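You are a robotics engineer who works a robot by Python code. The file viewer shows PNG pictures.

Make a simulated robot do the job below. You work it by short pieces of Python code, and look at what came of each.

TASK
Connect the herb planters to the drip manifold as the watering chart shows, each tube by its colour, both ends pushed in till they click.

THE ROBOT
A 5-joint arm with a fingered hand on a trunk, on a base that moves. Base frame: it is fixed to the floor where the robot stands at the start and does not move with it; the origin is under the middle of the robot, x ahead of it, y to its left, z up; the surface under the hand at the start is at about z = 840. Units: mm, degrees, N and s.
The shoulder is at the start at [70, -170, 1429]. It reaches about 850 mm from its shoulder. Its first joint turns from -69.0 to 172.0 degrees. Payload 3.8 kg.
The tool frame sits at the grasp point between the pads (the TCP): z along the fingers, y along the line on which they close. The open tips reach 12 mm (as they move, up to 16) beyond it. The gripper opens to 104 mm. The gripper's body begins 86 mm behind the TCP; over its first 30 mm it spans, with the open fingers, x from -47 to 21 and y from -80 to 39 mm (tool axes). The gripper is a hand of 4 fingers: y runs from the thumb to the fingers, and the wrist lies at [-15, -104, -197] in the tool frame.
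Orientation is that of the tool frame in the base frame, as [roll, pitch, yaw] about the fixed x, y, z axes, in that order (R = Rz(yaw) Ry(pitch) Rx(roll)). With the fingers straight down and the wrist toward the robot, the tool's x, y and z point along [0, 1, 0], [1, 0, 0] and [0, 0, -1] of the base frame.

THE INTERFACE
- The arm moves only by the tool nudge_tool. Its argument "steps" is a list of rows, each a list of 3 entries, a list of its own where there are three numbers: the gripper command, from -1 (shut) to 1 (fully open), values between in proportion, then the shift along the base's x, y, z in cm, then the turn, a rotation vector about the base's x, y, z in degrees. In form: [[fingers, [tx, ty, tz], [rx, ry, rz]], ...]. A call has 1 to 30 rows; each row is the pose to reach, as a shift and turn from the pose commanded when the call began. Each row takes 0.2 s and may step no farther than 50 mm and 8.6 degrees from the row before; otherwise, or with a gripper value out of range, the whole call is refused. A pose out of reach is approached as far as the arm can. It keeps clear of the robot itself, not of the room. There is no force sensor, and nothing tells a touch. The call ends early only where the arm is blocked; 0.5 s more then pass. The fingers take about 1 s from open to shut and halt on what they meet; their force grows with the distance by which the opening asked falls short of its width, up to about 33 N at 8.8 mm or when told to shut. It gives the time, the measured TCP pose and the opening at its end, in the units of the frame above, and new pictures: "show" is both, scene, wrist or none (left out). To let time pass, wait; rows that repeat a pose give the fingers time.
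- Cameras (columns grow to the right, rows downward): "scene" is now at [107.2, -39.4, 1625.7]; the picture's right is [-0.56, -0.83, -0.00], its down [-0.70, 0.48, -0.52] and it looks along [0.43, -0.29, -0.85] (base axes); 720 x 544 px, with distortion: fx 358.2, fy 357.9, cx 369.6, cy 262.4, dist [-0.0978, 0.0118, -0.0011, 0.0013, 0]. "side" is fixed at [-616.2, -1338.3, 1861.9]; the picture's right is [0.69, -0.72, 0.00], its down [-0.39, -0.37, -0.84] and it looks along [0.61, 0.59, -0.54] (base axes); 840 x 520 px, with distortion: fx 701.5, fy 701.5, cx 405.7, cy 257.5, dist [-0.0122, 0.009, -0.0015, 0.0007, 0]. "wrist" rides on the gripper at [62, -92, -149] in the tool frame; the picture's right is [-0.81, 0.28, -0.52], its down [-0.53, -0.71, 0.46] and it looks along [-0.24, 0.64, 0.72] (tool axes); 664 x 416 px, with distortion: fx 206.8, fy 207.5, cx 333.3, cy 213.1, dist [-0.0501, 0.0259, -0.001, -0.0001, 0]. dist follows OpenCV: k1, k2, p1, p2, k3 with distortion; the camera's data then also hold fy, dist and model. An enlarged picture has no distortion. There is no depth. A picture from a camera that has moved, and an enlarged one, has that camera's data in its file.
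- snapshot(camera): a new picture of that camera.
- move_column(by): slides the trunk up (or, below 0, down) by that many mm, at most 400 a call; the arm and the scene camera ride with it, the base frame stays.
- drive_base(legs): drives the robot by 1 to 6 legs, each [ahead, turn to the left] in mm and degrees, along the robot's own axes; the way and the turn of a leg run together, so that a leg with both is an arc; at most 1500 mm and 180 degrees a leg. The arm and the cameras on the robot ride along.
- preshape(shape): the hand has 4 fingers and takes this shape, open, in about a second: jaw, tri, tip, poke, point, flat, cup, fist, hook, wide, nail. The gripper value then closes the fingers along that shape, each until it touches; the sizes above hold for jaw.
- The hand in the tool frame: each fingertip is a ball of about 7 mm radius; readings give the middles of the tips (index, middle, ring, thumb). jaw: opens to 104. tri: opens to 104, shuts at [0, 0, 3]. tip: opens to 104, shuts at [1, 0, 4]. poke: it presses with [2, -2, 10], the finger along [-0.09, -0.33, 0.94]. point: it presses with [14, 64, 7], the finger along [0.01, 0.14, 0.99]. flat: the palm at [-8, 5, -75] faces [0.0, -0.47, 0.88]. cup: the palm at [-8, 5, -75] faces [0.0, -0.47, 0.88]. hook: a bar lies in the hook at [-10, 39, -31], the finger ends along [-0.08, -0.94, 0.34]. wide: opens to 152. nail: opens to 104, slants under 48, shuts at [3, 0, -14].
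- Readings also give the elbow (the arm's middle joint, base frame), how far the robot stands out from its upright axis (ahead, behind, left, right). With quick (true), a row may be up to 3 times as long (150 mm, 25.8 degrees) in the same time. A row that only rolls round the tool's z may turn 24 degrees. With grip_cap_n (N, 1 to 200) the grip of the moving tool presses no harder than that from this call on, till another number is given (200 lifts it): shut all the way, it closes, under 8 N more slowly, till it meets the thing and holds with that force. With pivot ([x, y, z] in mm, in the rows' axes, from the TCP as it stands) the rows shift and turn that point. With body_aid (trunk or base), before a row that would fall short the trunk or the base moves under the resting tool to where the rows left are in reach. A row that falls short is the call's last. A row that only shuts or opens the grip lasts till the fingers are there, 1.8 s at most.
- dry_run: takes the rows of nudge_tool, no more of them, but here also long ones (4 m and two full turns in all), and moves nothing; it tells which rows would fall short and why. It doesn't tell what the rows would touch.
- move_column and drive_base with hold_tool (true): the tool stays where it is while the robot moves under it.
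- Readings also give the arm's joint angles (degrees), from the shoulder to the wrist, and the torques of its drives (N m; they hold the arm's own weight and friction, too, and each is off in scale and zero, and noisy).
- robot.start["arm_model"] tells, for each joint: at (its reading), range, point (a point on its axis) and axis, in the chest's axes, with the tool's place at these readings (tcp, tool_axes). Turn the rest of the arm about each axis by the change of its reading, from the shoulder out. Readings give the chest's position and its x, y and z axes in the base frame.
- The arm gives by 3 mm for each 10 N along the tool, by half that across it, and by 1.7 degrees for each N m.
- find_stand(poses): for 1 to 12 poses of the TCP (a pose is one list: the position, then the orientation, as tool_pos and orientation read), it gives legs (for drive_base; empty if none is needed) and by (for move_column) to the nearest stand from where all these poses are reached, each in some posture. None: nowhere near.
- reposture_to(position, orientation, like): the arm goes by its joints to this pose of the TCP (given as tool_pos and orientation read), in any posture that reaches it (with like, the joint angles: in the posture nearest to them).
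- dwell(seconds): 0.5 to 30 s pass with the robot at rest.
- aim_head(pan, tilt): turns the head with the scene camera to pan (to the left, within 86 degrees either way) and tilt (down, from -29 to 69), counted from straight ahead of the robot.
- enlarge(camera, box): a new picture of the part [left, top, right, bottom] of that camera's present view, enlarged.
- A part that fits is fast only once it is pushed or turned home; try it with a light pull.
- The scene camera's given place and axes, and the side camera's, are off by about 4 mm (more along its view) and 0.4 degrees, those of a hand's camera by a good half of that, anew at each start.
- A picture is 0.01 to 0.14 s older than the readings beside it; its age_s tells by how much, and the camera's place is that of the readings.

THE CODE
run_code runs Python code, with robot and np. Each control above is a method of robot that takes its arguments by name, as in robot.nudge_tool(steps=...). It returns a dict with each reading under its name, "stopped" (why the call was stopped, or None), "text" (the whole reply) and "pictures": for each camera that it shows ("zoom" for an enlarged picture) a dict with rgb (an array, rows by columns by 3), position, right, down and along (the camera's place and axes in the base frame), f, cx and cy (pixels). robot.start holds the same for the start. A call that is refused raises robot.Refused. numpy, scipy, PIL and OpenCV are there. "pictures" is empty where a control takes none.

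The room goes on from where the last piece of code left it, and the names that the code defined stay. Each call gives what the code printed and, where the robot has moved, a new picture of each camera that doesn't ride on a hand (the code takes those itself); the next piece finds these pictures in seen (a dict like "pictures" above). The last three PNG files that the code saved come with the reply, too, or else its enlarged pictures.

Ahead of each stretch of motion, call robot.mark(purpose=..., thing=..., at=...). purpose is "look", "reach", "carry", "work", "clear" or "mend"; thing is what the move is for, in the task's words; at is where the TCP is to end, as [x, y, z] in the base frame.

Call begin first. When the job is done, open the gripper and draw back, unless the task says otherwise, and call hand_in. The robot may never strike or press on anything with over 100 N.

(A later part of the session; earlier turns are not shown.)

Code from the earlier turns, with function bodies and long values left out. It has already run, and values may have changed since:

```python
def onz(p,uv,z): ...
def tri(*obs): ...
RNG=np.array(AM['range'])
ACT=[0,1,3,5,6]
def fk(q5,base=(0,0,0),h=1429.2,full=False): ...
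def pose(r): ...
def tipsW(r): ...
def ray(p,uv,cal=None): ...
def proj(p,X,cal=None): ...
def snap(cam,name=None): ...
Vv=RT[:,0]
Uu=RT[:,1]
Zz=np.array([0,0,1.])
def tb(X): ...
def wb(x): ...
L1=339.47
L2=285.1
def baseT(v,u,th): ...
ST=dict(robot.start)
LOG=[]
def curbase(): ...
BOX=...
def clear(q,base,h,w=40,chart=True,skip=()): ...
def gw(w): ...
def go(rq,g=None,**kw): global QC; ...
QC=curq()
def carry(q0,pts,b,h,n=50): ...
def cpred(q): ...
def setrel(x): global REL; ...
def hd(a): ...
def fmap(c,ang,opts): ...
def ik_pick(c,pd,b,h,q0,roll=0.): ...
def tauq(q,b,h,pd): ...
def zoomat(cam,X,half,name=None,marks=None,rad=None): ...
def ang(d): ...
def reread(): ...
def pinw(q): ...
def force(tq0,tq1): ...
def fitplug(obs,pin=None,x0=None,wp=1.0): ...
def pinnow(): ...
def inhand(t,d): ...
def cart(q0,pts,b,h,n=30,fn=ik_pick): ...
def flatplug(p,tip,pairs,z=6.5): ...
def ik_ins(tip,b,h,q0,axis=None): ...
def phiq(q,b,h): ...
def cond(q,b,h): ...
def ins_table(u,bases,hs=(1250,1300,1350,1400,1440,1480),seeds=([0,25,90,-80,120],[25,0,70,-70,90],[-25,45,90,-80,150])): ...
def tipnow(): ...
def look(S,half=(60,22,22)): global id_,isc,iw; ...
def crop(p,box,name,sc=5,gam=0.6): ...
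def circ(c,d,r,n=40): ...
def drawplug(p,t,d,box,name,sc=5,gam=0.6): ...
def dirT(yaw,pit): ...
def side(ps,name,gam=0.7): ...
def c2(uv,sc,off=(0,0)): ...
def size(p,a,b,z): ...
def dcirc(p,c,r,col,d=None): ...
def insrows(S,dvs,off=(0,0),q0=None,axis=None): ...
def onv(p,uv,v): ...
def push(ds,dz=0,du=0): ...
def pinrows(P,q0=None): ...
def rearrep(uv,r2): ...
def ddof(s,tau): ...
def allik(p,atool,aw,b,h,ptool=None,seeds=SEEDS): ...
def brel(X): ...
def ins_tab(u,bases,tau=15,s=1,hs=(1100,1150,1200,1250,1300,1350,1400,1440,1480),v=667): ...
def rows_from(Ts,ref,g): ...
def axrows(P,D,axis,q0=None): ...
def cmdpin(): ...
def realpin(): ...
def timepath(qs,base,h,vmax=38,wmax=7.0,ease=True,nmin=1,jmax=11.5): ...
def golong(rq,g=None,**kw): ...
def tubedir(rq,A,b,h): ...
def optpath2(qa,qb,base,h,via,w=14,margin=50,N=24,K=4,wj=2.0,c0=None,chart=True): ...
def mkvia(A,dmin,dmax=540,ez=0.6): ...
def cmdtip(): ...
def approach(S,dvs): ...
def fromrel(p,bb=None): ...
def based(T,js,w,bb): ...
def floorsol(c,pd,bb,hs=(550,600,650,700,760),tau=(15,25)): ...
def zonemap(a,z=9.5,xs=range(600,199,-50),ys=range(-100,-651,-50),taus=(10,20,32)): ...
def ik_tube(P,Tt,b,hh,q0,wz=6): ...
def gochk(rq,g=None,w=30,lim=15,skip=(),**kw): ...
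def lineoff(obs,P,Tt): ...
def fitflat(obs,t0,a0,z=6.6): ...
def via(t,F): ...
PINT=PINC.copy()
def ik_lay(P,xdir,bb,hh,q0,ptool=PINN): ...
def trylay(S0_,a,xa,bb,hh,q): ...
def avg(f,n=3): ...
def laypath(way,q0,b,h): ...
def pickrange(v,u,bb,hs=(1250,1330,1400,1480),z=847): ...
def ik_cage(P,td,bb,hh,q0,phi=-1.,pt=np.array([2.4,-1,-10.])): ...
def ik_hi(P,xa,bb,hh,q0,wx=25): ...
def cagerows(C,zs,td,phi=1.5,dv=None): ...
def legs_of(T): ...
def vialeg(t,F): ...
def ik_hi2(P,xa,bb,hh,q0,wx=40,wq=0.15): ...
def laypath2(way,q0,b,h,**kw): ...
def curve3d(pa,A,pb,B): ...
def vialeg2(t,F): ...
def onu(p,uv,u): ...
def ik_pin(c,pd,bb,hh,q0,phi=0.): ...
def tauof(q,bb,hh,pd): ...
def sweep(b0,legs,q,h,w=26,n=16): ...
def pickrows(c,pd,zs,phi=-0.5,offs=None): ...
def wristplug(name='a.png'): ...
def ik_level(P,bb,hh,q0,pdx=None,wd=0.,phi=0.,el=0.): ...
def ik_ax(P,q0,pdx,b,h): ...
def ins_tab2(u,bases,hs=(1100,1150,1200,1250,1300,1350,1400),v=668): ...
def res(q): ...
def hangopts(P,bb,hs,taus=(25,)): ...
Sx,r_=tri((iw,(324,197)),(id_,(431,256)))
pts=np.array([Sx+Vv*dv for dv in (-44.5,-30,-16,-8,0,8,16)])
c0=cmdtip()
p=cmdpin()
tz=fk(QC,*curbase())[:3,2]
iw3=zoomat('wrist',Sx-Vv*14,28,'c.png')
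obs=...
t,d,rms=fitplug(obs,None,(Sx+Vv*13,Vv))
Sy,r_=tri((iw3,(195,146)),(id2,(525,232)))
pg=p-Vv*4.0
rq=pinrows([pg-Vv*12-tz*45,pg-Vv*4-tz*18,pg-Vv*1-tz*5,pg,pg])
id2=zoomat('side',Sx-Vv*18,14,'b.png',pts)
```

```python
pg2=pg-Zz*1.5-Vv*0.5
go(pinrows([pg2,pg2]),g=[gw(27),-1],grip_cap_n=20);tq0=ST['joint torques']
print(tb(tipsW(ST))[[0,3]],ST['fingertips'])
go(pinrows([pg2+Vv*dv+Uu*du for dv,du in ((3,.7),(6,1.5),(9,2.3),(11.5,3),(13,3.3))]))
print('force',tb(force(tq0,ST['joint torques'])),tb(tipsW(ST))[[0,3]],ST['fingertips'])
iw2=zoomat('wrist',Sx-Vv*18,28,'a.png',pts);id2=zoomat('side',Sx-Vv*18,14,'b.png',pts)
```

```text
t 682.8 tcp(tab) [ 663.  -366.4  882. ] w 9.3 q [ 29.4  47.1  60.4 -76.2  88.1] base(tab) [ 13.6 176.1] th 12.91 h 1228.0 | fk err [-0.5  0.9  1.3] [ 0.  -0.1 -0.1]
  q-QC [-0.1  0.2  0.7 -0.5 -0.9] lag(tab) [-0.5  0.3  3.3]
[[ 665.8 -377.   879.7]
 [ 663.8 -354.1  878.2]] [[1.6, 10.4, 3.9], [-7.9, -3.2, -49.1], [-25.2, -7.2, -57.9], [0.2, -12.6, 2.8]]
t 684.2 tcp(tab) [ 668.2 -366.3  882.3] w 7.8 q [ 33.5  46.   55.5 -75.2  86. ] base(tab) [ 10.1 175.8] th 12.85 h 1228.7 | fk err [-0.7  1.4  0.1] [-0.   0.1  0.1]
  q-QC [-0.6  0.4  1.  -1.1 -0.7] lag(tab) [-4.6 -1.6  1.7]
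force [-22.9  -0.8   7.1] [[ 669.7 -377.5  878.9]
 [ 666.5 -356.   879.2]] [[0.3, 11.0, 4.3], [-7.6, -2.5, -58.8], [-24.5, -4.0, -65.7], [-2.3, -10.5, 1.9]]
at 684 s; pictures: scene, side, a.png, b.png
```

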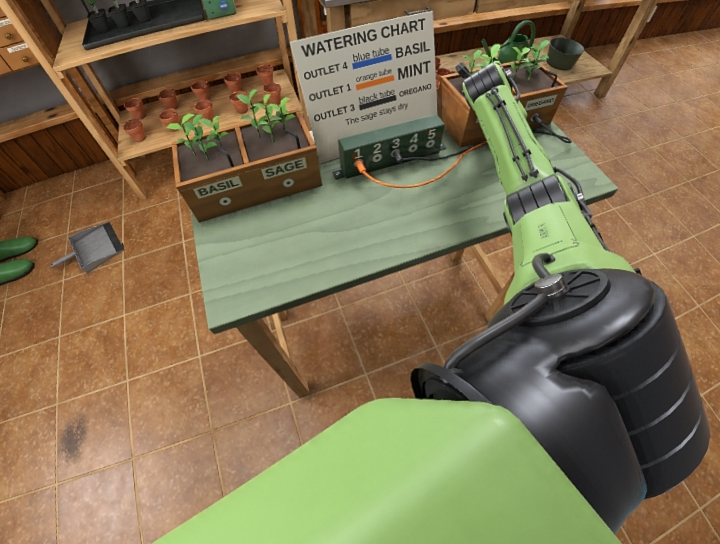

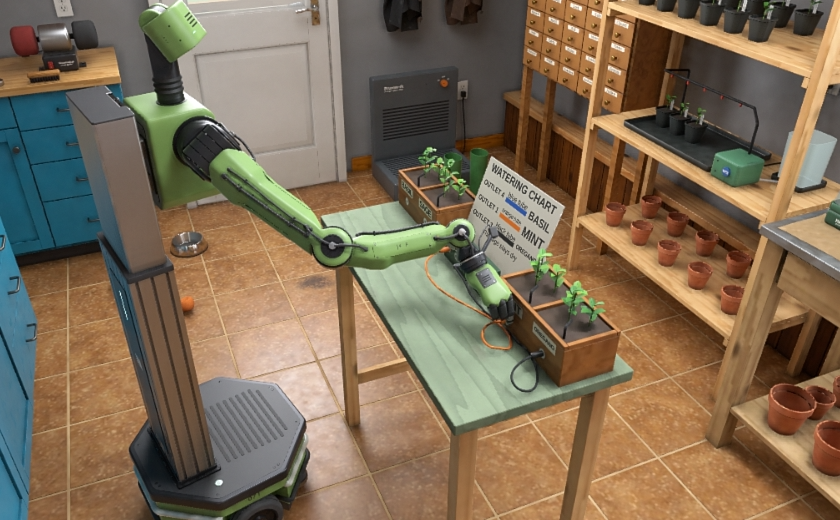

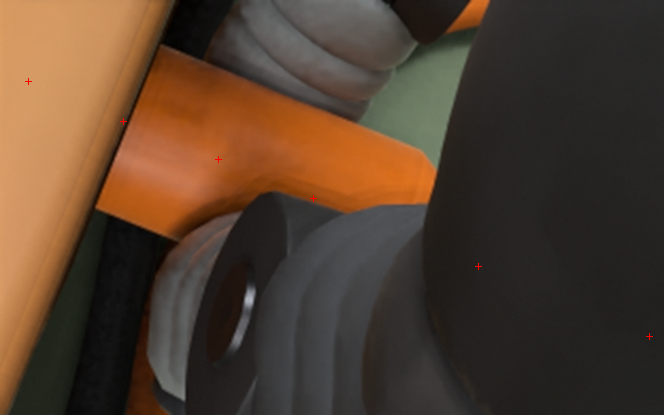

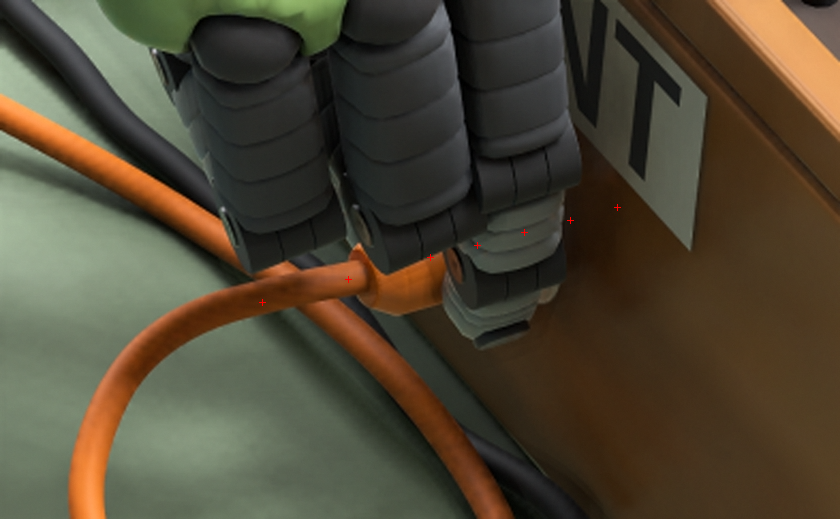

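```python
go(pinrows([pg2+Vv*dv+Uu*du for dv,du in ((7,2),(2,.7),(-1.5,0),(-2.5,0),(-2.5,0))]))
print('force',tb(force(tq0,ST['joint torques'])),tb(tipsW(ST))[[0,3]],ST['fingertips'])
iw2=zoomat('wrist',Sx-Vv*18,28,'a.png',pts);id2=zoomat('side',Sx-Vv*18,14,'b.png',pts)
```

```text
t 685.3 tcp(tab) [ 665.5 -365.4  882.1] w 7.8 q [ 29.8  47.   59.7 -75.7  87.8] base(tab) [ 13.8 175.9] th 13.01 h 1228.1 | fk err [-0.9  0.2  0.6] [-0.   0.2 -0.1]
  q-QC [-0.1  0.3  0.5 -0.2 -0.9] lag(tab) [-0.8 -1.8  3.3]
force [ 1.3 -3.1  1.2] [[ 667.2 -376.7  879.1]
 [ 666.6 -354.9  879.7]] [[0.3, 11.0, 4.3], [-7.6, -2.5, -58.8], [-24.5, -4.0, -65.7], [0.8, -10.7, 1.8]]
at 685 s; pictures: scene, side, a.png, b.png
```

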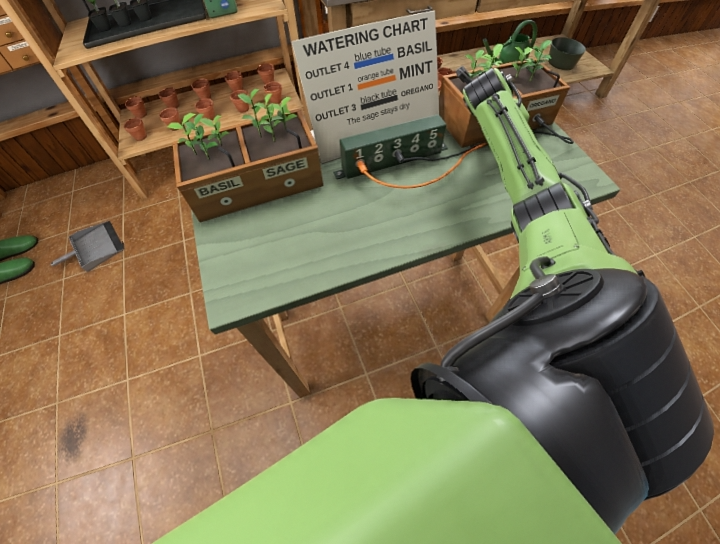

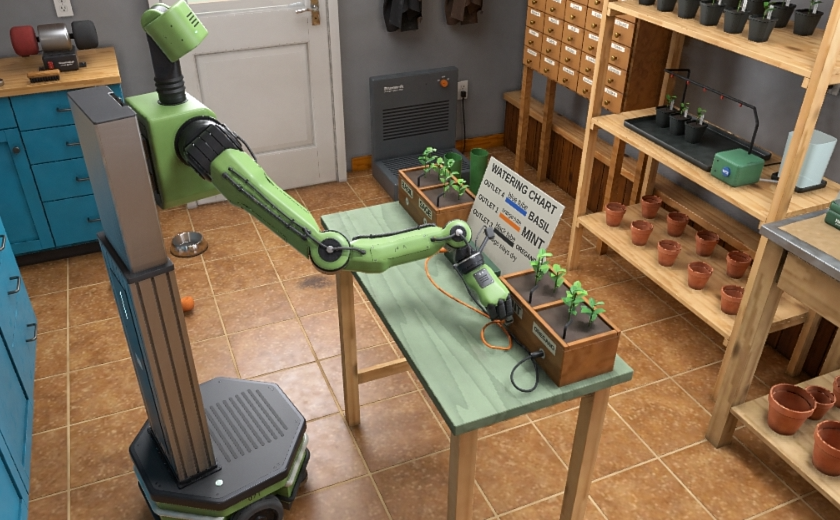

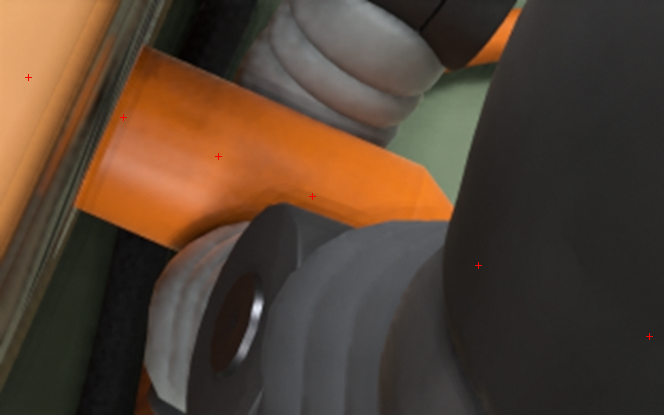

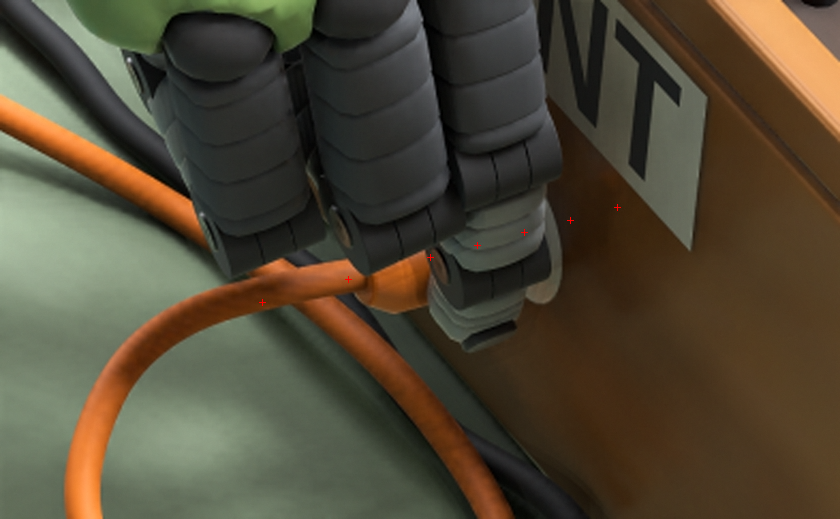

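```python
go(pinrows([pg2+Vv*dv for dv in (-4.5,-5.2,-5.2,-5.2)]))
print('force',tb(force(tq0,ST['joint torques'])),tb(tipsW(ST))[[0,3]],ST['fingertips'])
for r in LOG[-12:]: print(r['time_s'],r['joint torques'],tb(force(ST['joint torques'],r['joint torques'])).round(1))
iw2=zoomat('wrist',Sx-Vv*18,28,'a.png',pts);id2=zoomat('side',Sx-Vv*18,14,'b.png',pts)
```

```text
t 686.2 tcp(tab) [ 661.6 -364.7  881.5] w 7.7 q [ 27.5  47.5  62.5 -76.4  89.4] base(tab) [ 16.7 176.4] th 12.96 h 1228.2 | fk err [0.7 0.1 1.5] [-0.1 -0.1  0.1]
  q-QC [ 0.1  0.   0.3  0.1 -0.7] lag(tab) [2.2 1.3 2.9]
force [13.4 -1.8 -3. ] [[ 665.  -376.3  879. ]
 [ 664.  -353.4  878.9]] [[2.0, 11.3, 4.5], [-7.6, -2.5, -58.8], [-24.5, -4.0, -65.7], [2.0, -11.5, 2.0]]
671.1 [11.55, 13.59, 0.01, 4.07, 0.07, 2.18, 0.27] [-22.4   3.9   5.4]
672.9 [14.76, 9.38, -0.12, 5.96, 0.07, 5.02, 0.7] [-38.4   4.2  11.1]
674.1 [15.41, 6.35, 0.15, 6.57, 0.08, 5.27, 0.71] [-39.9   0.4  12.5]
675.0 [12.57, 8.66, 0.02, 5.3, 0.08, 2.96, 0.19] [-26.7  -1.8   8.3]
676.2 [7.27, 15.04, 0.01, 1.67, 0.09, -1.66, -0.43] [-1.5 -1.5  0.7]
677.2 [9.54, 12.04, 0.08, 3.65, 0.07, 0.51, 0.0] [-13.1  -2.1   3.8]
680.1 [7.86, 16.79, -0.17, 2.13, 0.08, 0.28, 0.07] [-12.5   5.9   3.7]
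681.3 [10.06, 14.92, -0.06, 2.9, 0.06, 0.52, 0.07] [-13.4   2.6   2.9]
682.8 [9.45, 14.58, 0.15, 3.18, 0.05, 0.55, 0.11] [-13.4   1.8   3. ]
684.2 [14.89, 7.51, 0.17, 6.39, 0.08, 4.67, 0.63] [-36.2   0.1  10.5]
685.3 [9.22, 12.38, -0.25, 3.0, 0.08, 0.22, -0.01] [-12.1  -1.2   4.3]
686.2 [6.97, 16.3, -0.1, 1.22, 0.06, -1.96, -0.3] [0. 0. 0.]
at 686 s; pictures: scene, side, a.png, b.png
```

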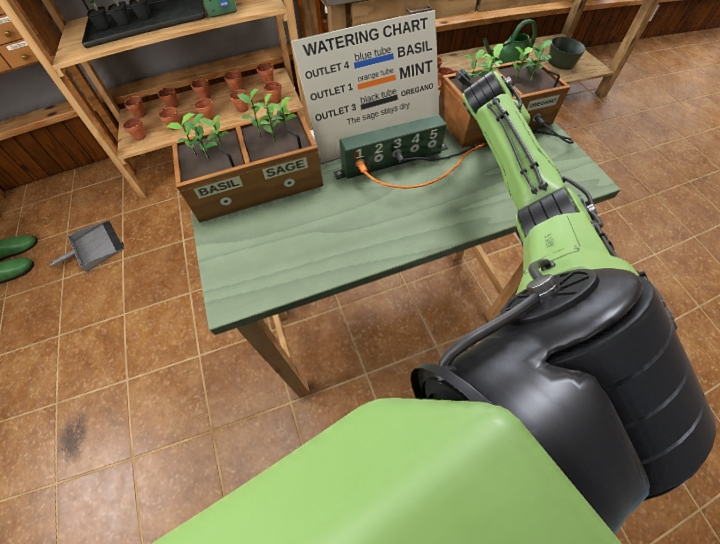

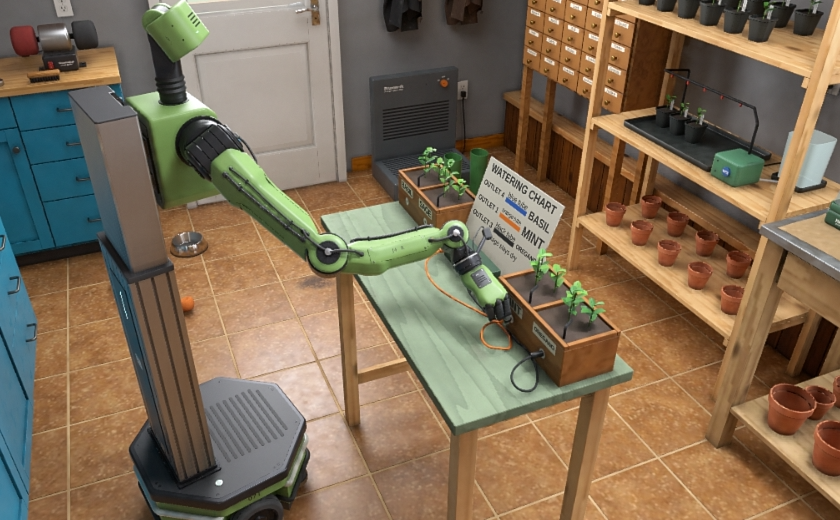

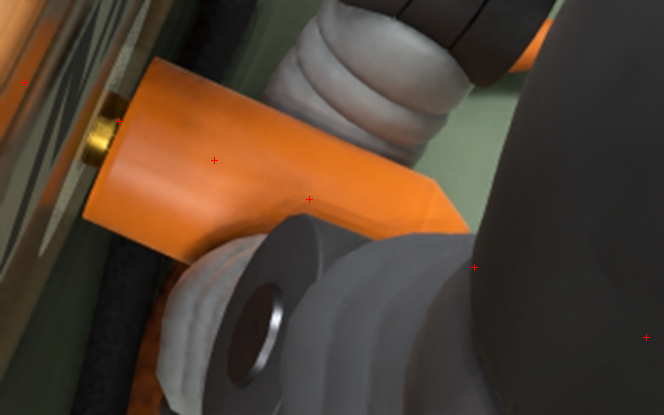

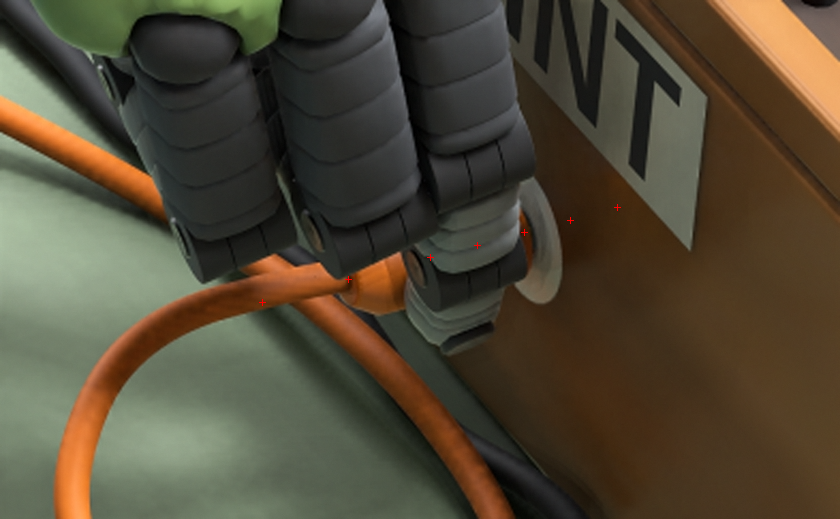

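```python
c0=cmdpin()
go(pinrows([c0+Vv*dv+Uu*du for dv,du in ((5,0),(10,1),(14,2.3),(17,3.2),(17.5,3.2))]))
print('force',tb(force(tq0,ST['joint torques'])),tb(tipsW(ST))[[0,3]],ST['fingertips'])
id2=zoomat('side',Sx-Vv*18,14,'a.png',pts)
p=cmdpin()-Vv*7-Uu*2.5
robot.mark(purpose='clear',thing='orange tube plug in the mint socket',at=(p-tz*75-Vv*25).round().tolist())
rq=pinrows([p+Vv*3,p,p,p-Vv*4-tz*3,p-Vv*7-tz*12,p-Vv*14-tz*35,p-Vv*27-tz*70])
go(rq,g=[-1,-1]+[gw(27)]*5)
id2=zoomat('side',Sx-Vv*18,14,'b.png');iw3=zoomat('wrist',Sx-Vv*14,28,'c.png')
```

```text
t 687.4 tcp(tab) [ 667.8 -365.7  882.3] w 7.6 q [ 33.2  46.   55.8 -75.3  86. ] base(tab) [ 11.6 176.5] th 12.81 h 1227.2 | fk err [-0.1  1.3 -2.3] [ 0.1  0.1 -0.1]
  q-QC [-0.3  0.2  0.7 -1.  -1. ] lag(tab) [-3.7 -0.2  0.9]
force [-18.4  -1.    6.8] [[ 670.2 -377.6  879.6]
 [ 666.  -354.9  878.5]] [[1.2, 11.7, 3.9], [-7.6, -2.5, -58.8], [-24.5, -4.0, -65.7], [-2.6, -11.1, 2.5]]
t 690.1 tcp(tab) [ 619.  -360.6  949. ] w 29.8 q [ 16.9  55.2  84.  -90.3  93.5] base(tab) [ 15.2 175.5] th 12.92 h 1228.3 | fk err [ 0.5 -0.9  2. ] [-0.  -0.1 -0. ]
  q-QC [ 0.1  0.3  0.5 -0.5 -1.1] lag(tab) [-0.7 -0.1  4.1]
at 690 s; pictures: scene, side, a.png, b.png, c.png
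```

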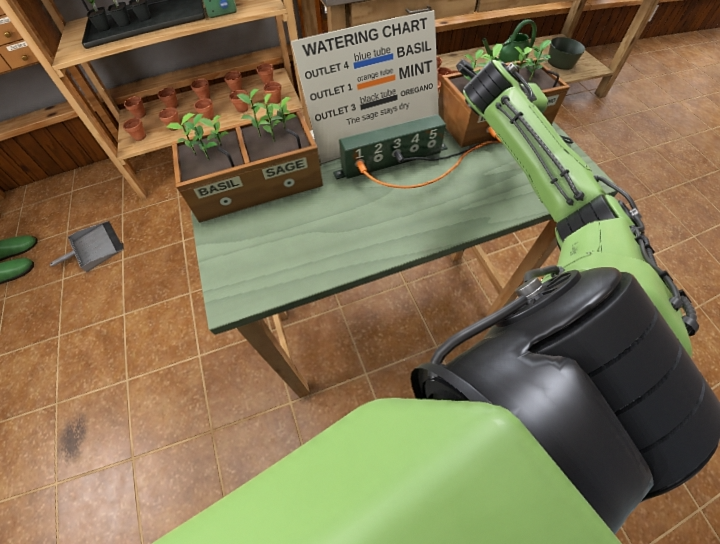

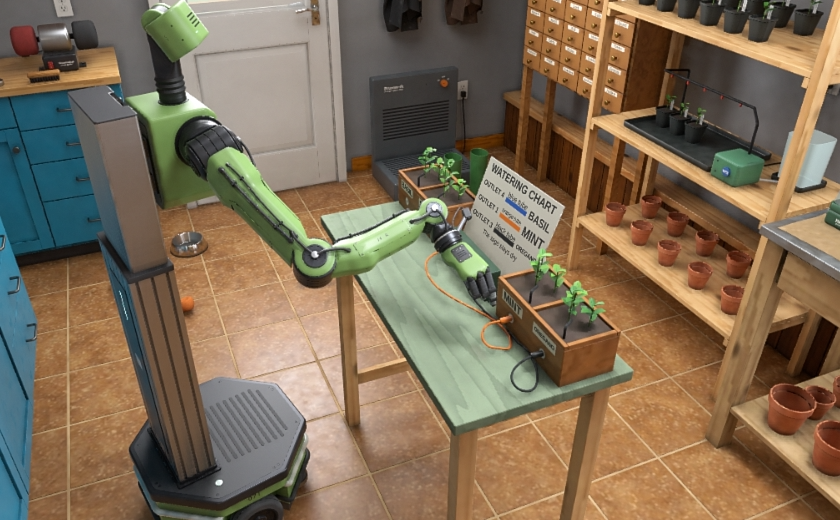

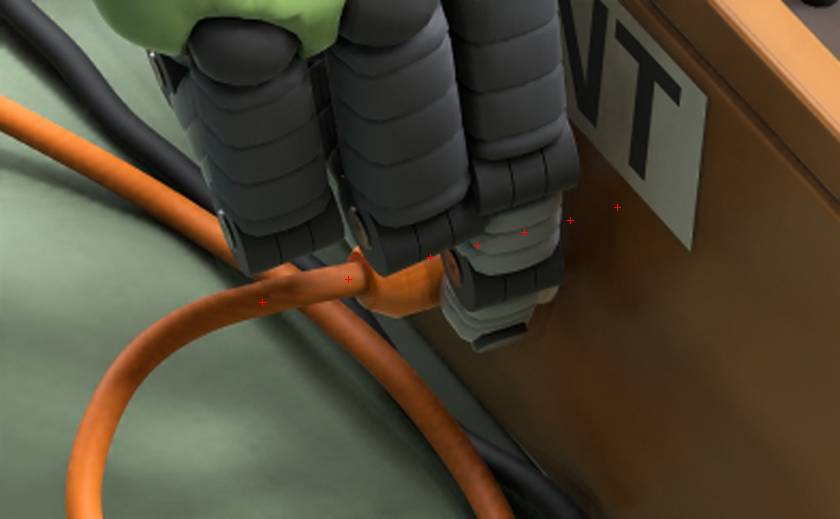

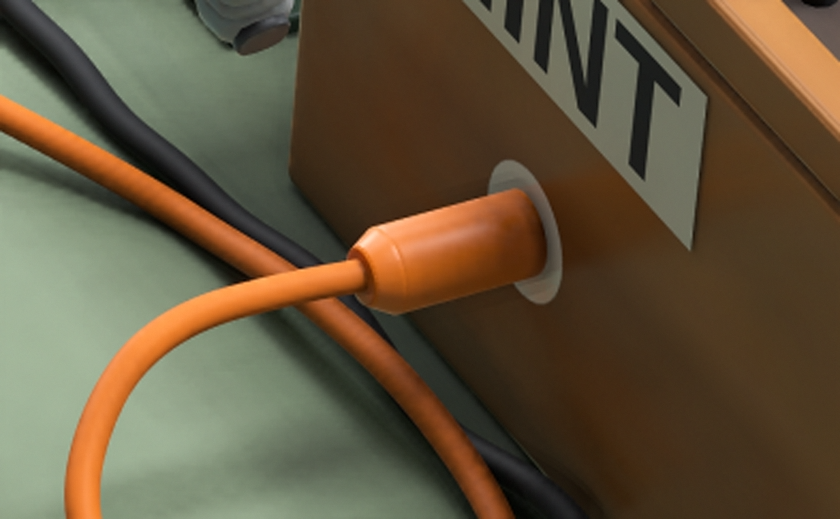

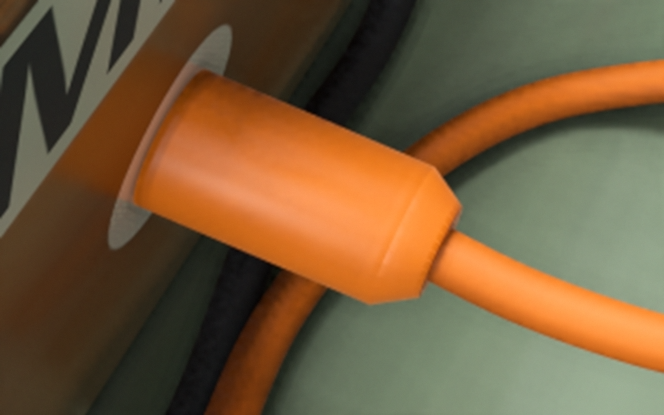

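```python
za=zoomat('side',wb([560,277,180]),55,'a.png');zb=zoomat('scene',wb([600,-521,180]),50,'b.png');zc=zoomat('scene',wb([560,277,180]),60,'c.png')
for n,z in (('side',za),('sceneR',zb),('sceneL',zc)): print(n,z['rgb'].shape)
print(proj(snap('side'),[wb([149,-217,5]),wb([486,-703,5]),wb([340,-423,5])]),proj(snap('scene'),[wb([149,-217,5]),wb([486,-703,5]),wb([340,-423,5])]),proj(snap('wrist'),[wb([149,-217,5]),wb([486,-703,5]),wb([340,-423,5])]))
```

```text
side (519, 840, 3)
sceneR (546, 720, 3)
sceneL (546, 720, 3)
[[301.5 572.6]
 [482.9 688. ]
 [388.5 611.2]] [[462.5 424.4]
 [522.5 304.1]
 [484.9 357.9]] [[367.4 583.2]
 [309.6 340.5]
 [322.8 430.5]]
at 690 s; pictures: a.png, b.png, c.png
```

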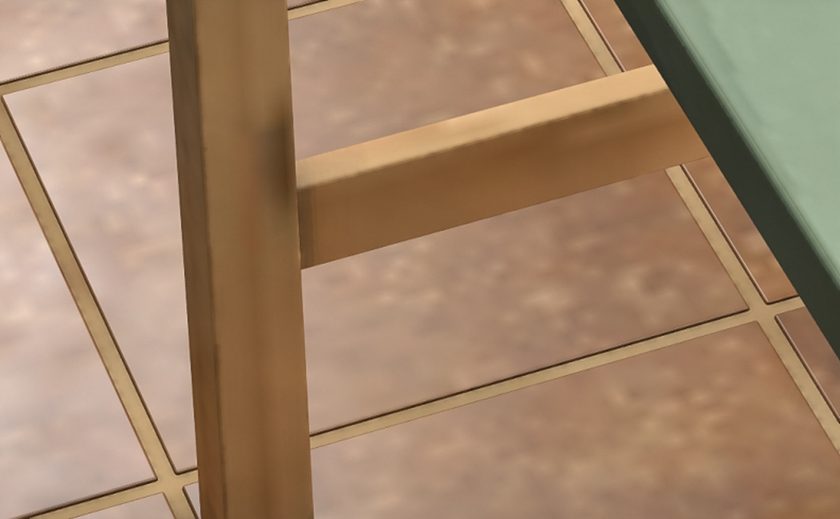

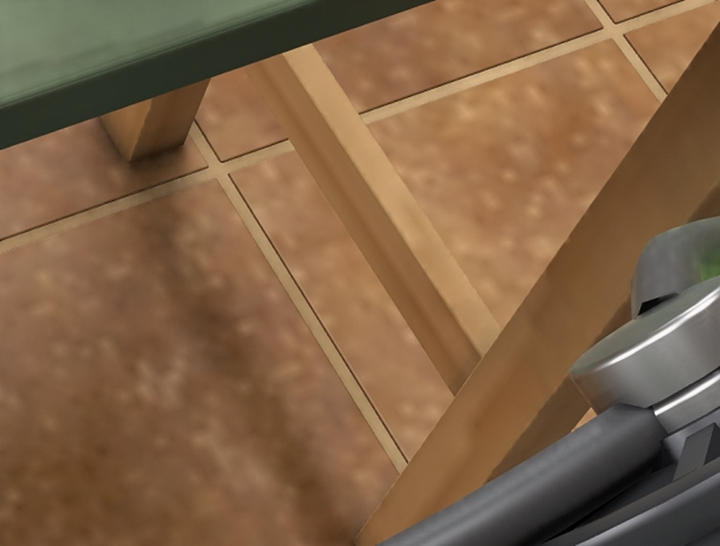

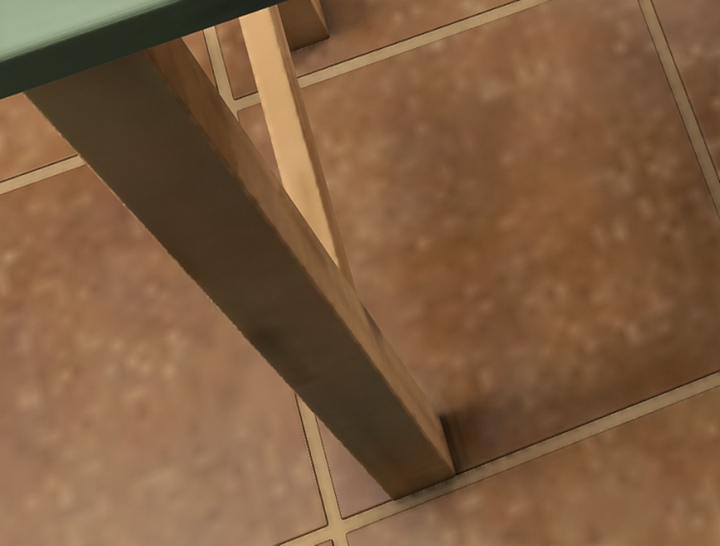

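```python
def lineV(obs):
    """line along v from rays: returns (u,z)"""
    A=[];y=[]
    for p,uv in obs:
        o,d=ray(p,uv);o=tb(o);d=tb(d);n=np.array([d[2],-d[1]]);n/=np.linalg.norm(n);A.append(n);y.append(n@o[1:])
    A=np.array(A);y=np.array(y);x=np.linalg.lstsq(A,y,rcond=None)[0];return x.round(1),(A@x-y).round(1)
print('L outer top',lineV([(za,(298,161)),(za,(655,65)),(zc,(240,17)),(zc,(283,183))]))
print('L inner top',lineV([(za,(298,190)),(za,(668,88)),(zc,(272,8)),(zc,(330,225))]))
for z in (170,190,210,230):
    print(z,[tb(onz(zb,uv,z)).round().tolist() for uv in [(283,55),(480,355),(314,45),(500,330)]])
print('legs',[tb(onz(zb,uv,0)).round().tolist() for uv in [(130,161),(183,145),(100,118),(357,543)]],[tb(onz(zc,uv,0)).round().tolist() for uv in [(392,498),(456,474),(441,416),(329,37),(293,49)]])
```

```text
L outer top (array([306. , 231.5]), array([ 0.4, -0.4, -0.4,  0.4]))
L inner top (array([285.8, 233.5]), array([-0. ,  0. , -0.6,  0.6]))
170 [[751.0, -565.0, 170.0], [532.0, -564.0, 170.0], [751.0, -586.0, 170.0], [541.0, -584.0, 170.0]]
190 [[741.0, -553.0, 190.0], [525.0, -553.0, 190.0], [741.0, -574.0, 190.0], [535.0, -572.0, 190.0]]
210 [[731.0, -542.0, 210.0], [519.0, -541.0, 210.0], [731.0, -562.0, 210.0], [528.0, -560.0, 210.0]]
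230 [[721.0, -530.0, 230.0], [513.0, -530.0, 230.0], [721.0, -550.0, 230.0], [522.0, -548.0, 230.0]]
legs [[798.0, -524.0, 0.0], [796.0, -563.0, 0.0], [836.0, -521.0, 0.0], [503.0, -521.0, 0.0]] [[467.0, 319.0, 0.0], [466.0, 275.0, 0.0], [505.0, 274.0, 0.0], [799.0, 275.0, 0.0], [800.0, 303.0, 0.0]]
at 690 s; pictures: none, as the robot has not moved
```

```python
BOX['legR']=([464,-565,0],[509,-520,810]);BOX['legL']=([464,274,0],[509,320,810])
BOX['barR']=([505,-551,180],[800,-529,233]);BOX['barL']=([505,285,180],[800,307,233])
BOX['legR2']=([796,-565,0],[840,-520,810])
PINC=PINT
def floorzone(P,bb,hs=(560,600,640,700,760),z=9.5):
    bq=baseT(*bb);out=[]
    for a in range(-90,91,15):
        best=[]
        for hh in hs:
            for seed in ([-30,50,70,-52,158],[10,30,50,-40,90],[-10,40,90,-70,120]):
                q,e=ik_pin(wb([P[0],P[1],z]),dirT(a,0),bq,hh,seed)
                if e<0.5 and q[2]>24 and q[0]>-62 and q[4]<168:
                    T,js=fk(q,bq,hh,True);ta=tauof(q,bq,hh,dirT(a,0))
                    if 0<ta<42 and T[2,2]<-0.5 and based(T,js,22,bq)[0].min()>25: best.append((hh,round(ta)));break
        if best:out.append((a,best))
    return out
for bb in [(-170,200,20),(-170,200,35),(-170,280,30),(-170,120,30),(-170,120,45)]:
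    print(bb,floorzone((139,-238),bb))
```

```text
(-170, 200, 20) [(-45, [(700, 16)]), (-30, [(600, 21), (640, 16), (700, 10)]), (-15, [(560, 19), (600, 15), (640, 10), (700, 2)]), (0, [(560, 13), (600, 9), (640, 3)]), (15, [(560, 7), (600, 2)]), (60, [(700, 23)]), (75, [(600, 34), (640, 20), (700, 6)]), (90, [(600, 16), (640, 4)])]
(-170, 200, 35) [(-30, [(760, 14)]), (-15, [(700, 12), (760, 6)]), (0, [(600, 12), (640, 9), (700, 4)]), (15, [(600, 3), (640, 0)]), (90, [(600, 29), (640, 20)])]
(-170, 280, 30) [(-30, [(700, 21)]), (-15, [(640, 19), (700, 15)]), (0, [(600, 14), (640, 12), (700, 7)]), (15, [(600, 5), (640, 4)]), (90, [(600, 13), (640, 4)])]
(-170, 120, 30) [(-45, [(760, 13)]), (-30, [(760, 5)]), (75, [(700, 29)]), (90, [(600, 38), (640, 27), (700, 13), (760, 4)])]
(-170, 120, 45) []
at 690 s; pictures: none, as the robot has not moved
```

```python
print(L1,L2,RNG[ACT])
def baropts(P,bb,hs=(600,660,720,780,840),heads=(-30,-15,0,15,30),phis=(-20,20)):
    bq=baseT(*bb);out=[]
    for hh in hs:
      for a in heads:
        for ph in phis:
            for seed in ([-30,50,70,-52,158],[10,30,50,-40,90],[-10,40,90,-70,120]):
                q,e=ik_pin(wb(P),dirT(a,0),bq,hh,seed,ph)
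                if e<0.5 and q[2]>24 and q[0]>-62 and q[4]<168:
                    ta=tauof(q,bq,hh,dirT(a,0));T=fk(q,bq,hh);c=clear(q,bq,hh,w=14)
                    if -5<ta<48 and T[2,2]<-0.5 and c['legR'][0]>15: out.append('h%d hd%d phi%d tau%d q%s leg%d tab%d'%(hh,a,ph,ta,q.round().astype(int),c['legR'][0],c['table'][0]));break
    print(bb,len(out));print('\n'.join('   '+o for o in out))
for bb in [(0,100,10),(60,60,0),(100,50,0),(100,0,0)]:
    baropts((590,-533,242),bb)
```

```text
339.47 285.1 [[ -66.  170.]
 [ -23.  147.]
 [   2.  144.]
 [-115.  115.]
 [-172.  172.]]
(0, 100, 10) 1
   h600 hd30 phi20 tau-3 q[ 17  54  62 -58  63] leg24 tab338
(60, 60, 0) 0

(100, 50, 0) 1
   h600 hd30 phi20 tau0 q[  2  52  93 -69  71] leg16 tab312
(100, 0, 0) 0
at 690 s; pictures: none, as the robot has not moved
```

```python
def baropts(P,bb,hs=(560,620,680,740,800),heads=(-30,-15,0,15,30),phis=(-20,20),verbose=True):
    bq=baseT(*bb);out=[]
    for hh in hs:
      for a in heads:
        for ph in phis:
            got=[]
            for seed in ([-30,50,70,-52,158],[10,30,50,-40,90],[-10,40,90,-70,120]):
                q,e=ik_pin(wb(P),dirT(a,0),bq,hh,seed,ph)
                if e<0.5 and q[2]>20 and q[0]>-62 and q[4]<168 and not any(abs(q-g).max()<2 for g in got):
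                    got.append(q)
                    ta=tauof(q,bq,hh,dirT(a,0));T=fk(q,bq,hh);c=clear(q,bq,hh,w=14)
                    if -15<ta<55 and T[2,2]<-0.5: out.append('h%d hd%d phi%d tau%d q%s leg%s tab%d'%(hh,a,ph,ta,q.round().astype(int),c['legR'],c['table'][0]))
    print(P,bb,len(out))
    if verbose:print('\n'.join('   '+o for o in out))
baropts((620,-533,242),(100,50,0));baropts((620,-533,242),(120,120,0));baropts((680,-533,242),(140,80,-10))
```

```text
(620, -533, 242) (100, 50, 0) 17
   h560 hd-30 phi-20 tau-6 q[ 62  41  28 -99  79] leg(42, 15) tab269
   h560 hd-15 phi-20 tau-8 q[ 61  41  30 -97  64] leg(43, 15) tab272
   h560 hd0 phi-20 tau-10 q[ 60  40  32 -95  49] leg(45, 15) tab275
   h560 hd15 phi-20 tau-13 q[ 58  40  35 -93  34] leg(50, 15) tab280
   h560 hd15 phi20 tau30 q[ -5  60  96 -56 106] leg(3, 2) tab339
   h560 hd15 phi20 tau18 q[  5  53  94 -70  88] leg(23, 2) tab338
   h560 hd30 phi20 tau0 q[ 12  50  91 -74  62] leg(43, 2) tab336
   h620 hd-30 phi-20 tau54 q[  4  45  87 -69 154] leg(-6, 3) tab301
   h620 hd0 phi-20 tau-8 q[ 60  39  20 -82  52] leg(44, 15) tab221
   h620 hd15 phi-20 tau-12 q[ 58  38  23 -81  36] leg(49, 15) tab225
   h620 hd30 phi20 tau8 q[  4  49  86 -58  73] leg(25, 1) tab298
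   h680 hd-30 phi-20 tau48 q[  7  41  76 -63 147] leg(-4, 3) tab261
   h740 hd-30 phi-20 tau42 q[ 13  36  62 -55 140] leg(-1, 3) tab221
   h740 hd-15 phi-20 tau53 q[  5  39  62 -35 140] leg(-13, 2) tab230
   h740 hd30 phi20 tau47 q[ 8 40 38 18 88] leg(-38, 1) tab225
   h800 hd-30 phi-20 tau36 q[ 22  32  39 -45 130] leg(4, 3) tab180
   h800 hd-15 phi-20 tau49 q[ 14  34  42 -25 131] leg(-12, 2) tab192
(620, -533, 242) (120, 120, 0) 8
   h560 hd15 phi20 tau35 q[-14  70  84 -38 122] leg(-5, 2) tab317
   h560 hd15 phi20 tau4 q[ 14  53  80 -73  72] leg(49, 2) tab318
   h560 hd30 phi20 tau-8 q[ 15  53  80 -71  55] leg(60, 2) tab318
   h620 hd15 phi20 tau20 q[  1  55  77 -49  93] leg(19, 2) tab282
   h620 hd30 phi20 tau-2 q[ 10  51  74 -58  63] leg(46, 2) tab277
   h680 hd30 phi20 tau8 q[  7  48  65 -38  71] leg(25, 1) tab241
   h740 hd-30 phi-20 tau49 q[ 13  40  50 -40 143] leg(-5, 3) tab201
   h740 hd30 phi20 tau19 q[ 10  44  46 -13  73] leg(3, 1) tab204
(680, -533, 242) (140, 80, -10) 10
   h560 hd-30 phi-20 tau45 q[ 30  33  77 -78 124] leg(57, 3) tab325
   h560 hd15 phi20 tau49 q[ 12  42  78 -26  92] leg(6, 1) tab343
   h560 hd15 phi20 tau38 q[ 16  40  82 -41  82] leg(25, 1) tab340
   h560 hd30 phi20 tau9 q[ 27  36  79 -60  49] leg(58, 1) tab329
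   h620 hd-30 phi-20 tau40 q[ 31  31  66 -72 120] leg(61, 3) tab275
   h620 hd30 phi20 tau14 q[ 23  34  71 -46  53] leg(48, 1) tab287
   h680 hd-30 phi-20 tau30 q[ 38  28  47 -66 111] leg(69, 3) tab220
   h680 hd30 phi20 tau18 q[ 22  32  60 -31  55] leg(36, 1) tab245
   h740 hd-15 phi-20 tau52 q[ 27  28  42 -28 118] leg(32, 1) tab200
   h740 hd30 phi20 tau22 q[ 27  29  40 -13  54] leg(27, 1) tab201
at 690 s; pictures: none, as the robot has not moved
```

```python
for i,r in enumerate(LOG):
    try:
        w=tipsW(r);T=pose(r)
    except Exception as e: continue
    if w[0][2]<16 or (i>0 and 'fingertips' in LOG[i-1] and tipsW(LOG[i-1])[0][2]<16):
        ft=np.array(r['fingertips'])
        print(i,'t%.1f'%r['time_s'],'w %.1f'%r['width'],'z idx %.1f th %.1f'%(w[0][2],w[3][2]),'pitch %.0f phi %.1f'%(np.degrees(np.arcsin(T[2,0])),np.degrees(np.arcsin(T[2,1]))),ft[0],ft[3],tb(w[0])[:2].round())
```

```text
40 t122.3 w 34.6 z idx 7.2 th 8.8 pitch 8 phi 0.1 [ 0.1 25.   4.3] [ -0.9 -23.8   2.5] [ 155. -412.]
41 t123.2 w 22.9 z idx 12.3 th 10.6 pitch 8 phi -0.8 [ 4.9  3.9 -0.4] [ -1.  -15.7   0.8] [ 166. -385.]
42 t124.7 w 0.1 z idx 61.1 th 61.3 pitch 8 phi 0.1 [0.9 8.  4. ] [ 0.5 -5.5  3.7] [ 158. -397.]
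46 t130.1 w 23.8 z idx 11.1 th 13.4 pitch 9 phi -1.9 [  2.5  18.9 -13.9] [  1.9 -20.4 -15. ] [ 148. -405.]
47 t131.1 w 25.0 z idx 9.9 th 11.8 pitch 8 phi -1.4 [  2.5  18.9 -13.9] [  1.7 -18.9 -15.1] [ 149. -404.]
48 t133.0 w 9.0 z idx 7.7 th 10.2 pitch 8 phi -1.6 [  4.    8.  -14.2] [  3.4 -14.1 -16.2] [ 151. -393.]
49 t135.3 w 5.3 z idx 8.5 th 10.5 pitch 18 phi 0.0 [  3.7   9.  -12.3] [  2.1 -13.8 -14.9] [ 210. -417.]
50 t136.8 w 30.2 z idx 9.6 th 10.8 pitch 18 phi -0.1 [  1.4  21.6 -14.1] [  2.2 -23.7 -15. ] [ 202. -427.]
51 t138.0 w 30.1 z idx 64.6 th 65.6 pitch 18 phi 0.2 [  1.4  21.6 -14.1] [  2.2 -23.7 -15. ] [ 202. -427.]
54 t141.5 w 28.2 z idx 14.4 th 15.7 pitch 16 phi 0.0 [ 0.2 20.9  4.2] [ -0.2 -22.2   2.8] [ 210. -429.]
55 t142.0 w 28.2 z idx 9.7 th 11.0 pitch 16 phi -0.1 [ 0.2 20.9  4.2] [ -0.2 -22.2   2.8] [ 211. -427.]
56 t143.7 w 7.9 z idx 11.0 th 11.8 pitch 16 phi -0.1 [ 1.  10.2  3.5] [  0.8 -11.5   2.6] [ 214. -417.]
57 t145.3 w 19.9 z idx 8.8 th 10.2 pitch 15 phi 0.1 [ 0.5 16.8  4.1] [  0.2 -18.    2.5] [ 212. -423.]
58 t146.0 w 5.2 z idx 8.2 th 10.4 pitch 15 phi 0.3 [ 1.  12.9  6.1] [ -0.1 -11.8   3.4] [ 211. -421.]
59 t147.9 w 8.2 z idx 27.0 th 27.9 pitch 18 phi -0.0 [ 1.2 10.4  4.3] [  0.5 -12.6   3.1] [ 212. -417.]
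96 t275.8 w 24.4 z idx 11.0 th 9.9 pitch 20 phi 1.4 [-0.5 20.8  3.2] [ -1.5 -20.7   3. ] [ 451. -421.]
97 t277.1 w 14.8 z idx 10.7 th 9.7 pitch 20 phi 1.1 [2.2 7.7 2.8] [ -0.6 -15.2   2.3] [ 446. -405.]
98 t279.1 w 7.3 z idx 47.8 th 46.9 pitch 20 phi 3.6 [1.2 9.7 4.3] [  0.  -14.7   3.2] [ 446. -409.]
106 t313.3 w 20.6 z idx 9.2 th 10.7 pitch 12 phi -0.2 [-0.4 18.3  4. ] [  0.3 -18.5   2.8] [ 549. -415.]
107 t315.0 w 9.8 z idx 10.6 th 9.5 pitch 12 phi -0.3 [0.8 8.7 2.5] [ -2.  -14.3   3.1] [ 547. -406.]
108 t317.1 w 7.9 z idx 79.8 th 78.0 pitch 12 phi 6.1 [ 1.5 11.1  4.5] [ -0.2 -12.8   3.4] [ 519. -422.]
114 t341.1 w 25.3 z idx 8.0 th 11.7 pitch 15 phi -3.2 [  2.9  20.  -14.3] [  3.5 -20.7 -15.6] [ 602. -267.]
115 t342.6 w 10.4 z idx 6.4 th 9.1 pitch 16 phi -2.7 [  2.9  10.2 -13.9] [  3.5 -13.7 -15.4] [ 598. -261.]
116 t344.2 w 9.2 z idx 56.7 th 58.2 pitch 16 phi -0.5 [  3.1  10.9 -13.6] [  2.2 -14.5 -15.1] [ 599. -261.]
123 t373.3 w 18.0 z idx 8.8 th 10.2 pitch 26 phi -1.1 [  2.7  17.  -14.5] [  2.7 -17.9 -15.4] [ 372. -573.]
124 t374.2 w 10.0 z idx 8.2 th 10.1 pitch 26 phi -1.0 [  3.3  11.1 -13.3] [  2.9 -12.5 -15.2] [ 371. -568.]
125 t375.9 w 0.0 z idx 61.5 th 60.8 pitch 26 phi 2.5 [  4.8   4.7 -13.2] [  3.1  -9.7 -14. ] [ 375. -562.]
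138 t452.4 w 18.2 z idx 7.3 th 9.4 pitch -6 phi 1.3 [  3.   16.2 -12.1] [  1.3 -16.7 -14.8] [ 330. -317.]
139 t453.9 w 0.0 z idx 8.3 th 10.0 pitch -6 phi 1.3 [  3.7   4.3 -12.4] [  2.2  -9.9 -14.2] [ 329. -304.]
140 t455.3 w 0.0 z idx 49.4 th 50.9 pitch 1 phi 1.4 [  3.7   4.3 -12.4] [  2.2  -9.9 -14.2] [ 317. -305.]
163 t558.4 w 21.0 z idx 10.2 th 11.7 pitch 24 phi -0.3 [-0.2 18.4  3.9] [ -0.3 -18.6   2.4] [305. -83.]
164 t559.3 w 20.1 z idx 9.2 th 9.6 pitch 23 phi 0.1 [0.4 9.7 2.1] [  1.5 -14.2   2.1] [306. -72.]
165 t560.6 w 15.5 z idx 10.6 th 11.5 pitch 22 phi 0.1 [ 0.9 12.8  2.6] [  1.9 -11.1   2. ] [307. -73.]
166 t562.1 w 14.1 z idx 35.8 th 36.7 pitch 26 phi 0.4 [ 1.7 11.9  2.7] [  1.5 -11.7   1.4] [309. -77.]
171 t570.1 w 21.6 z idx 11.7 th 11.0 pitch 27 phi 0.6 [ 1.1 17.9  3.9] [ -0.5 -17.1   3.4] [ 263. -279.]
172 t570.7 w 22.1 z idx 9.5 th 9.0 pitch 26 phi 0.4 [ 1.1 17.9  3.9] [ -0.5 -17.1   3.4] [ 263. -276.]
173 t572.0 w 10.7 z idx 9.8 th 10.2 pitch 26 phi 0.4 [ 1.4 10.8  3.8] [  0.1 -12.    2.5] [ 265. -269.]
174 t573.9 w 8.8 z idx 14.8 th 15.0 pitch 26 phi 0.4 [ 1.4 10.8  3.8] [  0.6 -12.    3. ] [ 258. -335.]
175 t574.9 w 8.5 z idx 12.0 th 12.0 pitch 26 phi 0.6 [ 1.4 10.8  3.8] [ -0.4 -12.    2.7] [ 260. -334.]
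176 t578.8 w 8.3 z idx 10.5 th 11.0 pitch 26 phi 0.5 [ 1.4 10.8  3.8] [  1.  -13.9   2.8] [ 259. -335.]
177 t580.3 w 8.6 z idx 52.0 th 51.7 pitch 26 phi 0.5 [ 1.4 10.8  3.8] [  0.4 -12.3   3.4] [ 273. -314.]
at 690 s; pictures: none, as the robot has not moved
```

```python
def pinopts(P,a,bb,hh,z=9.5,phi=0.):
    bq=baseT(*bb);out=[]
    for seed in ([-30,50,70,-52,158],[10,30,50,-40,90],[-10,40,90,-70,120],[-20,40,60,-20,60]):
        q,e=ik_pin(wb([P[0],P[1],z]),dirT(a,0),bq,hh,seed,phi)
        T,js=fk(q,bq,hh,True)
        if e<0.5 and T[2,2]<-0.4 and not any(abs(q-g[0]).max()<2 for g in out): out.append((q,tauof(q,bq,hh,dirT(a,0)),based(T,js,22,bq)[0].min(),T[:3,0]@dirT(a,0)))
    return out
for bb in [(-170,200,20),(-170,150,15),(-170,120,5),(-120,170,10),(-170,170,0)]:
    print(bb)
    for hh in (560,620,680,740):
        s=lambda o:' | '.join('%s tau%d b%d'%(q.round().astype(int),t,bd) for q,t,bd,x in o)
        print('  h',hh,'A:',s(pinopts((135,-246),64,bb,hh)),'   B:',s(pinopts((320,-396),-15,bb,hh)))
```

```text
(-170, 200, 20)
  h 560 A:     B: [-16  50  55 -44 149] tau34 b93
  h 620 A:     B: 
  h 680 A: [-32  37  42  27  84] tau22 b101    B: 
  h 740 A: [-19  31  27  19  66] tau8 b82    B: 
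(-170, 150, 15)
  h 560 A:     B: [ -8  45  65 -59 135] tau27 b64
  h 620 A: [-37  39  54  37  95] tau42 b82    B: 
  h 680 A: [-34  35  61  10  78] tau20 b70    B: 
  h 740 A: [-22  28  45   9  63] tau11 b57    B: 
(-170, 120, 5)
  h 560 A: [-45  49  91   5  93] tau33 b84    B: 
  h 620 A: [-35  36  94 -28  62] tau6 b22    B: 
  h 680 A: [-27  28  78 -19  53] tau5 b13    B: 
  h 740 A: [-18  23  57  -7  46] tau5 b16    B: 
(-120, 170, 10)
  h 560 A:     B: [-11  45  70 -59 133] tau26 b65
  h 620 A: [-42  41  62  29  90] tau35 b97    B: 
  h 680 A: [-37  35  65   7  72] tau15 b58    B: 
  h 740 A: [-24  28  48   8  58] tau8 b51    B: 
(-170, 170, 0)
  h 560 A: [-32  41 106 -49  54] tau-7 b26    B: 
  h 620 A: [-27  34  92 -37  48] tau-4 b19    B: 
  h 680 A: [-21  28  75 -25  42] tau-2 b16    B: 
  h 740 A: [-11  23  52 -10  36] tau-2 b33    B:
at 690 s; pictures: none, as the robot has not moved
```

```python
def headmap(P,bb,hh,z=12):
    o=[]
    for a in range(-60,91,10):
        r=[t for q,t,bd,x in pinopts(P,a,bb,hh,z) if bd>25 and q[0]>-63 and q[4]<169 and q[2]>22 and x>0]
        if r:o.append('%d:%s'%(a,'/'.join('%d'%t for t in r)))
    return ' '.join(o)
for bb,hh in [((-170,130,8),560),((-170,130,8),600),((-140,130,5),570)]:
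    print(bb,hh)
    for P in [(135,-246),(200,-230),(270,-280),(279,-352),(320,-396),(350,-435)]:
        print('  ',P,headmap(P,bb,hh))
```

```text
(-170, 130, 8) 560
   (135, -246) 60:62 70:37 80:12 90:-2
   (200, -230) 
   (270, -280) -60:4 -50:-1 30:19 40:33 90:-24
   (279, -352) -60:5 -50:0 0:12 10:20 20:26 30:32/-10 40:-13 50:-17 60:-20 70:-23 80:-26 90:-29
   (320, -396) 0:20 10:29/-2 20:37/-7 30:-11 40:-15 50:-18 60:-22 70:-26 80:-30 90:-34
   (350, -435) 0:25/9 10:36/1 20:-4 30:-9 40:-14 50:-19 60:-23 70:-28 80:-33 90:-37
(-170, 130, 8) 600
   (135, -246) 60:40 70:8 80:-1 90:-8
   (200, -230) 
   (270, -280) -60:0 40:4/37
   (279, -352) 20:19/2 30:33/-4 40:-8 50:-12 60:-16 70:-20 80:-24 90:-28
   (320, -396) 10:20/8 20:36/0 30:-6 40:-10 50:-15 60:-19 70:-23 80:-28 90:-32
   (350, -435) 10:31 50:-14 60:-20 70:-25 80:-30 90:-36
(-140, 130, 5) 570
   (135, -246) 60:52 70:27 80:4 90:-4
   (200, -230) 
   (270, -280) -60:1 -50:-6 40:33
   (279, -352) -60:4 -50:-4 10:11/5 20:22 30:31 40:-11 50:-14 60:-18 70:-21 80:-25 90:-28
   (320, -396) 10:25/0 20:35/-5 30:-9 40:-13 50:-17 60:-21 70:-25 80:-29 90:-33
   (350, -435) 0:17/14 10:34/1 20:-4 30:-9 40:-13 50:-18 60:-22 70:-27 80:-32 90:-36
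at 690 s; pictures: none, as the robot has not moved
```

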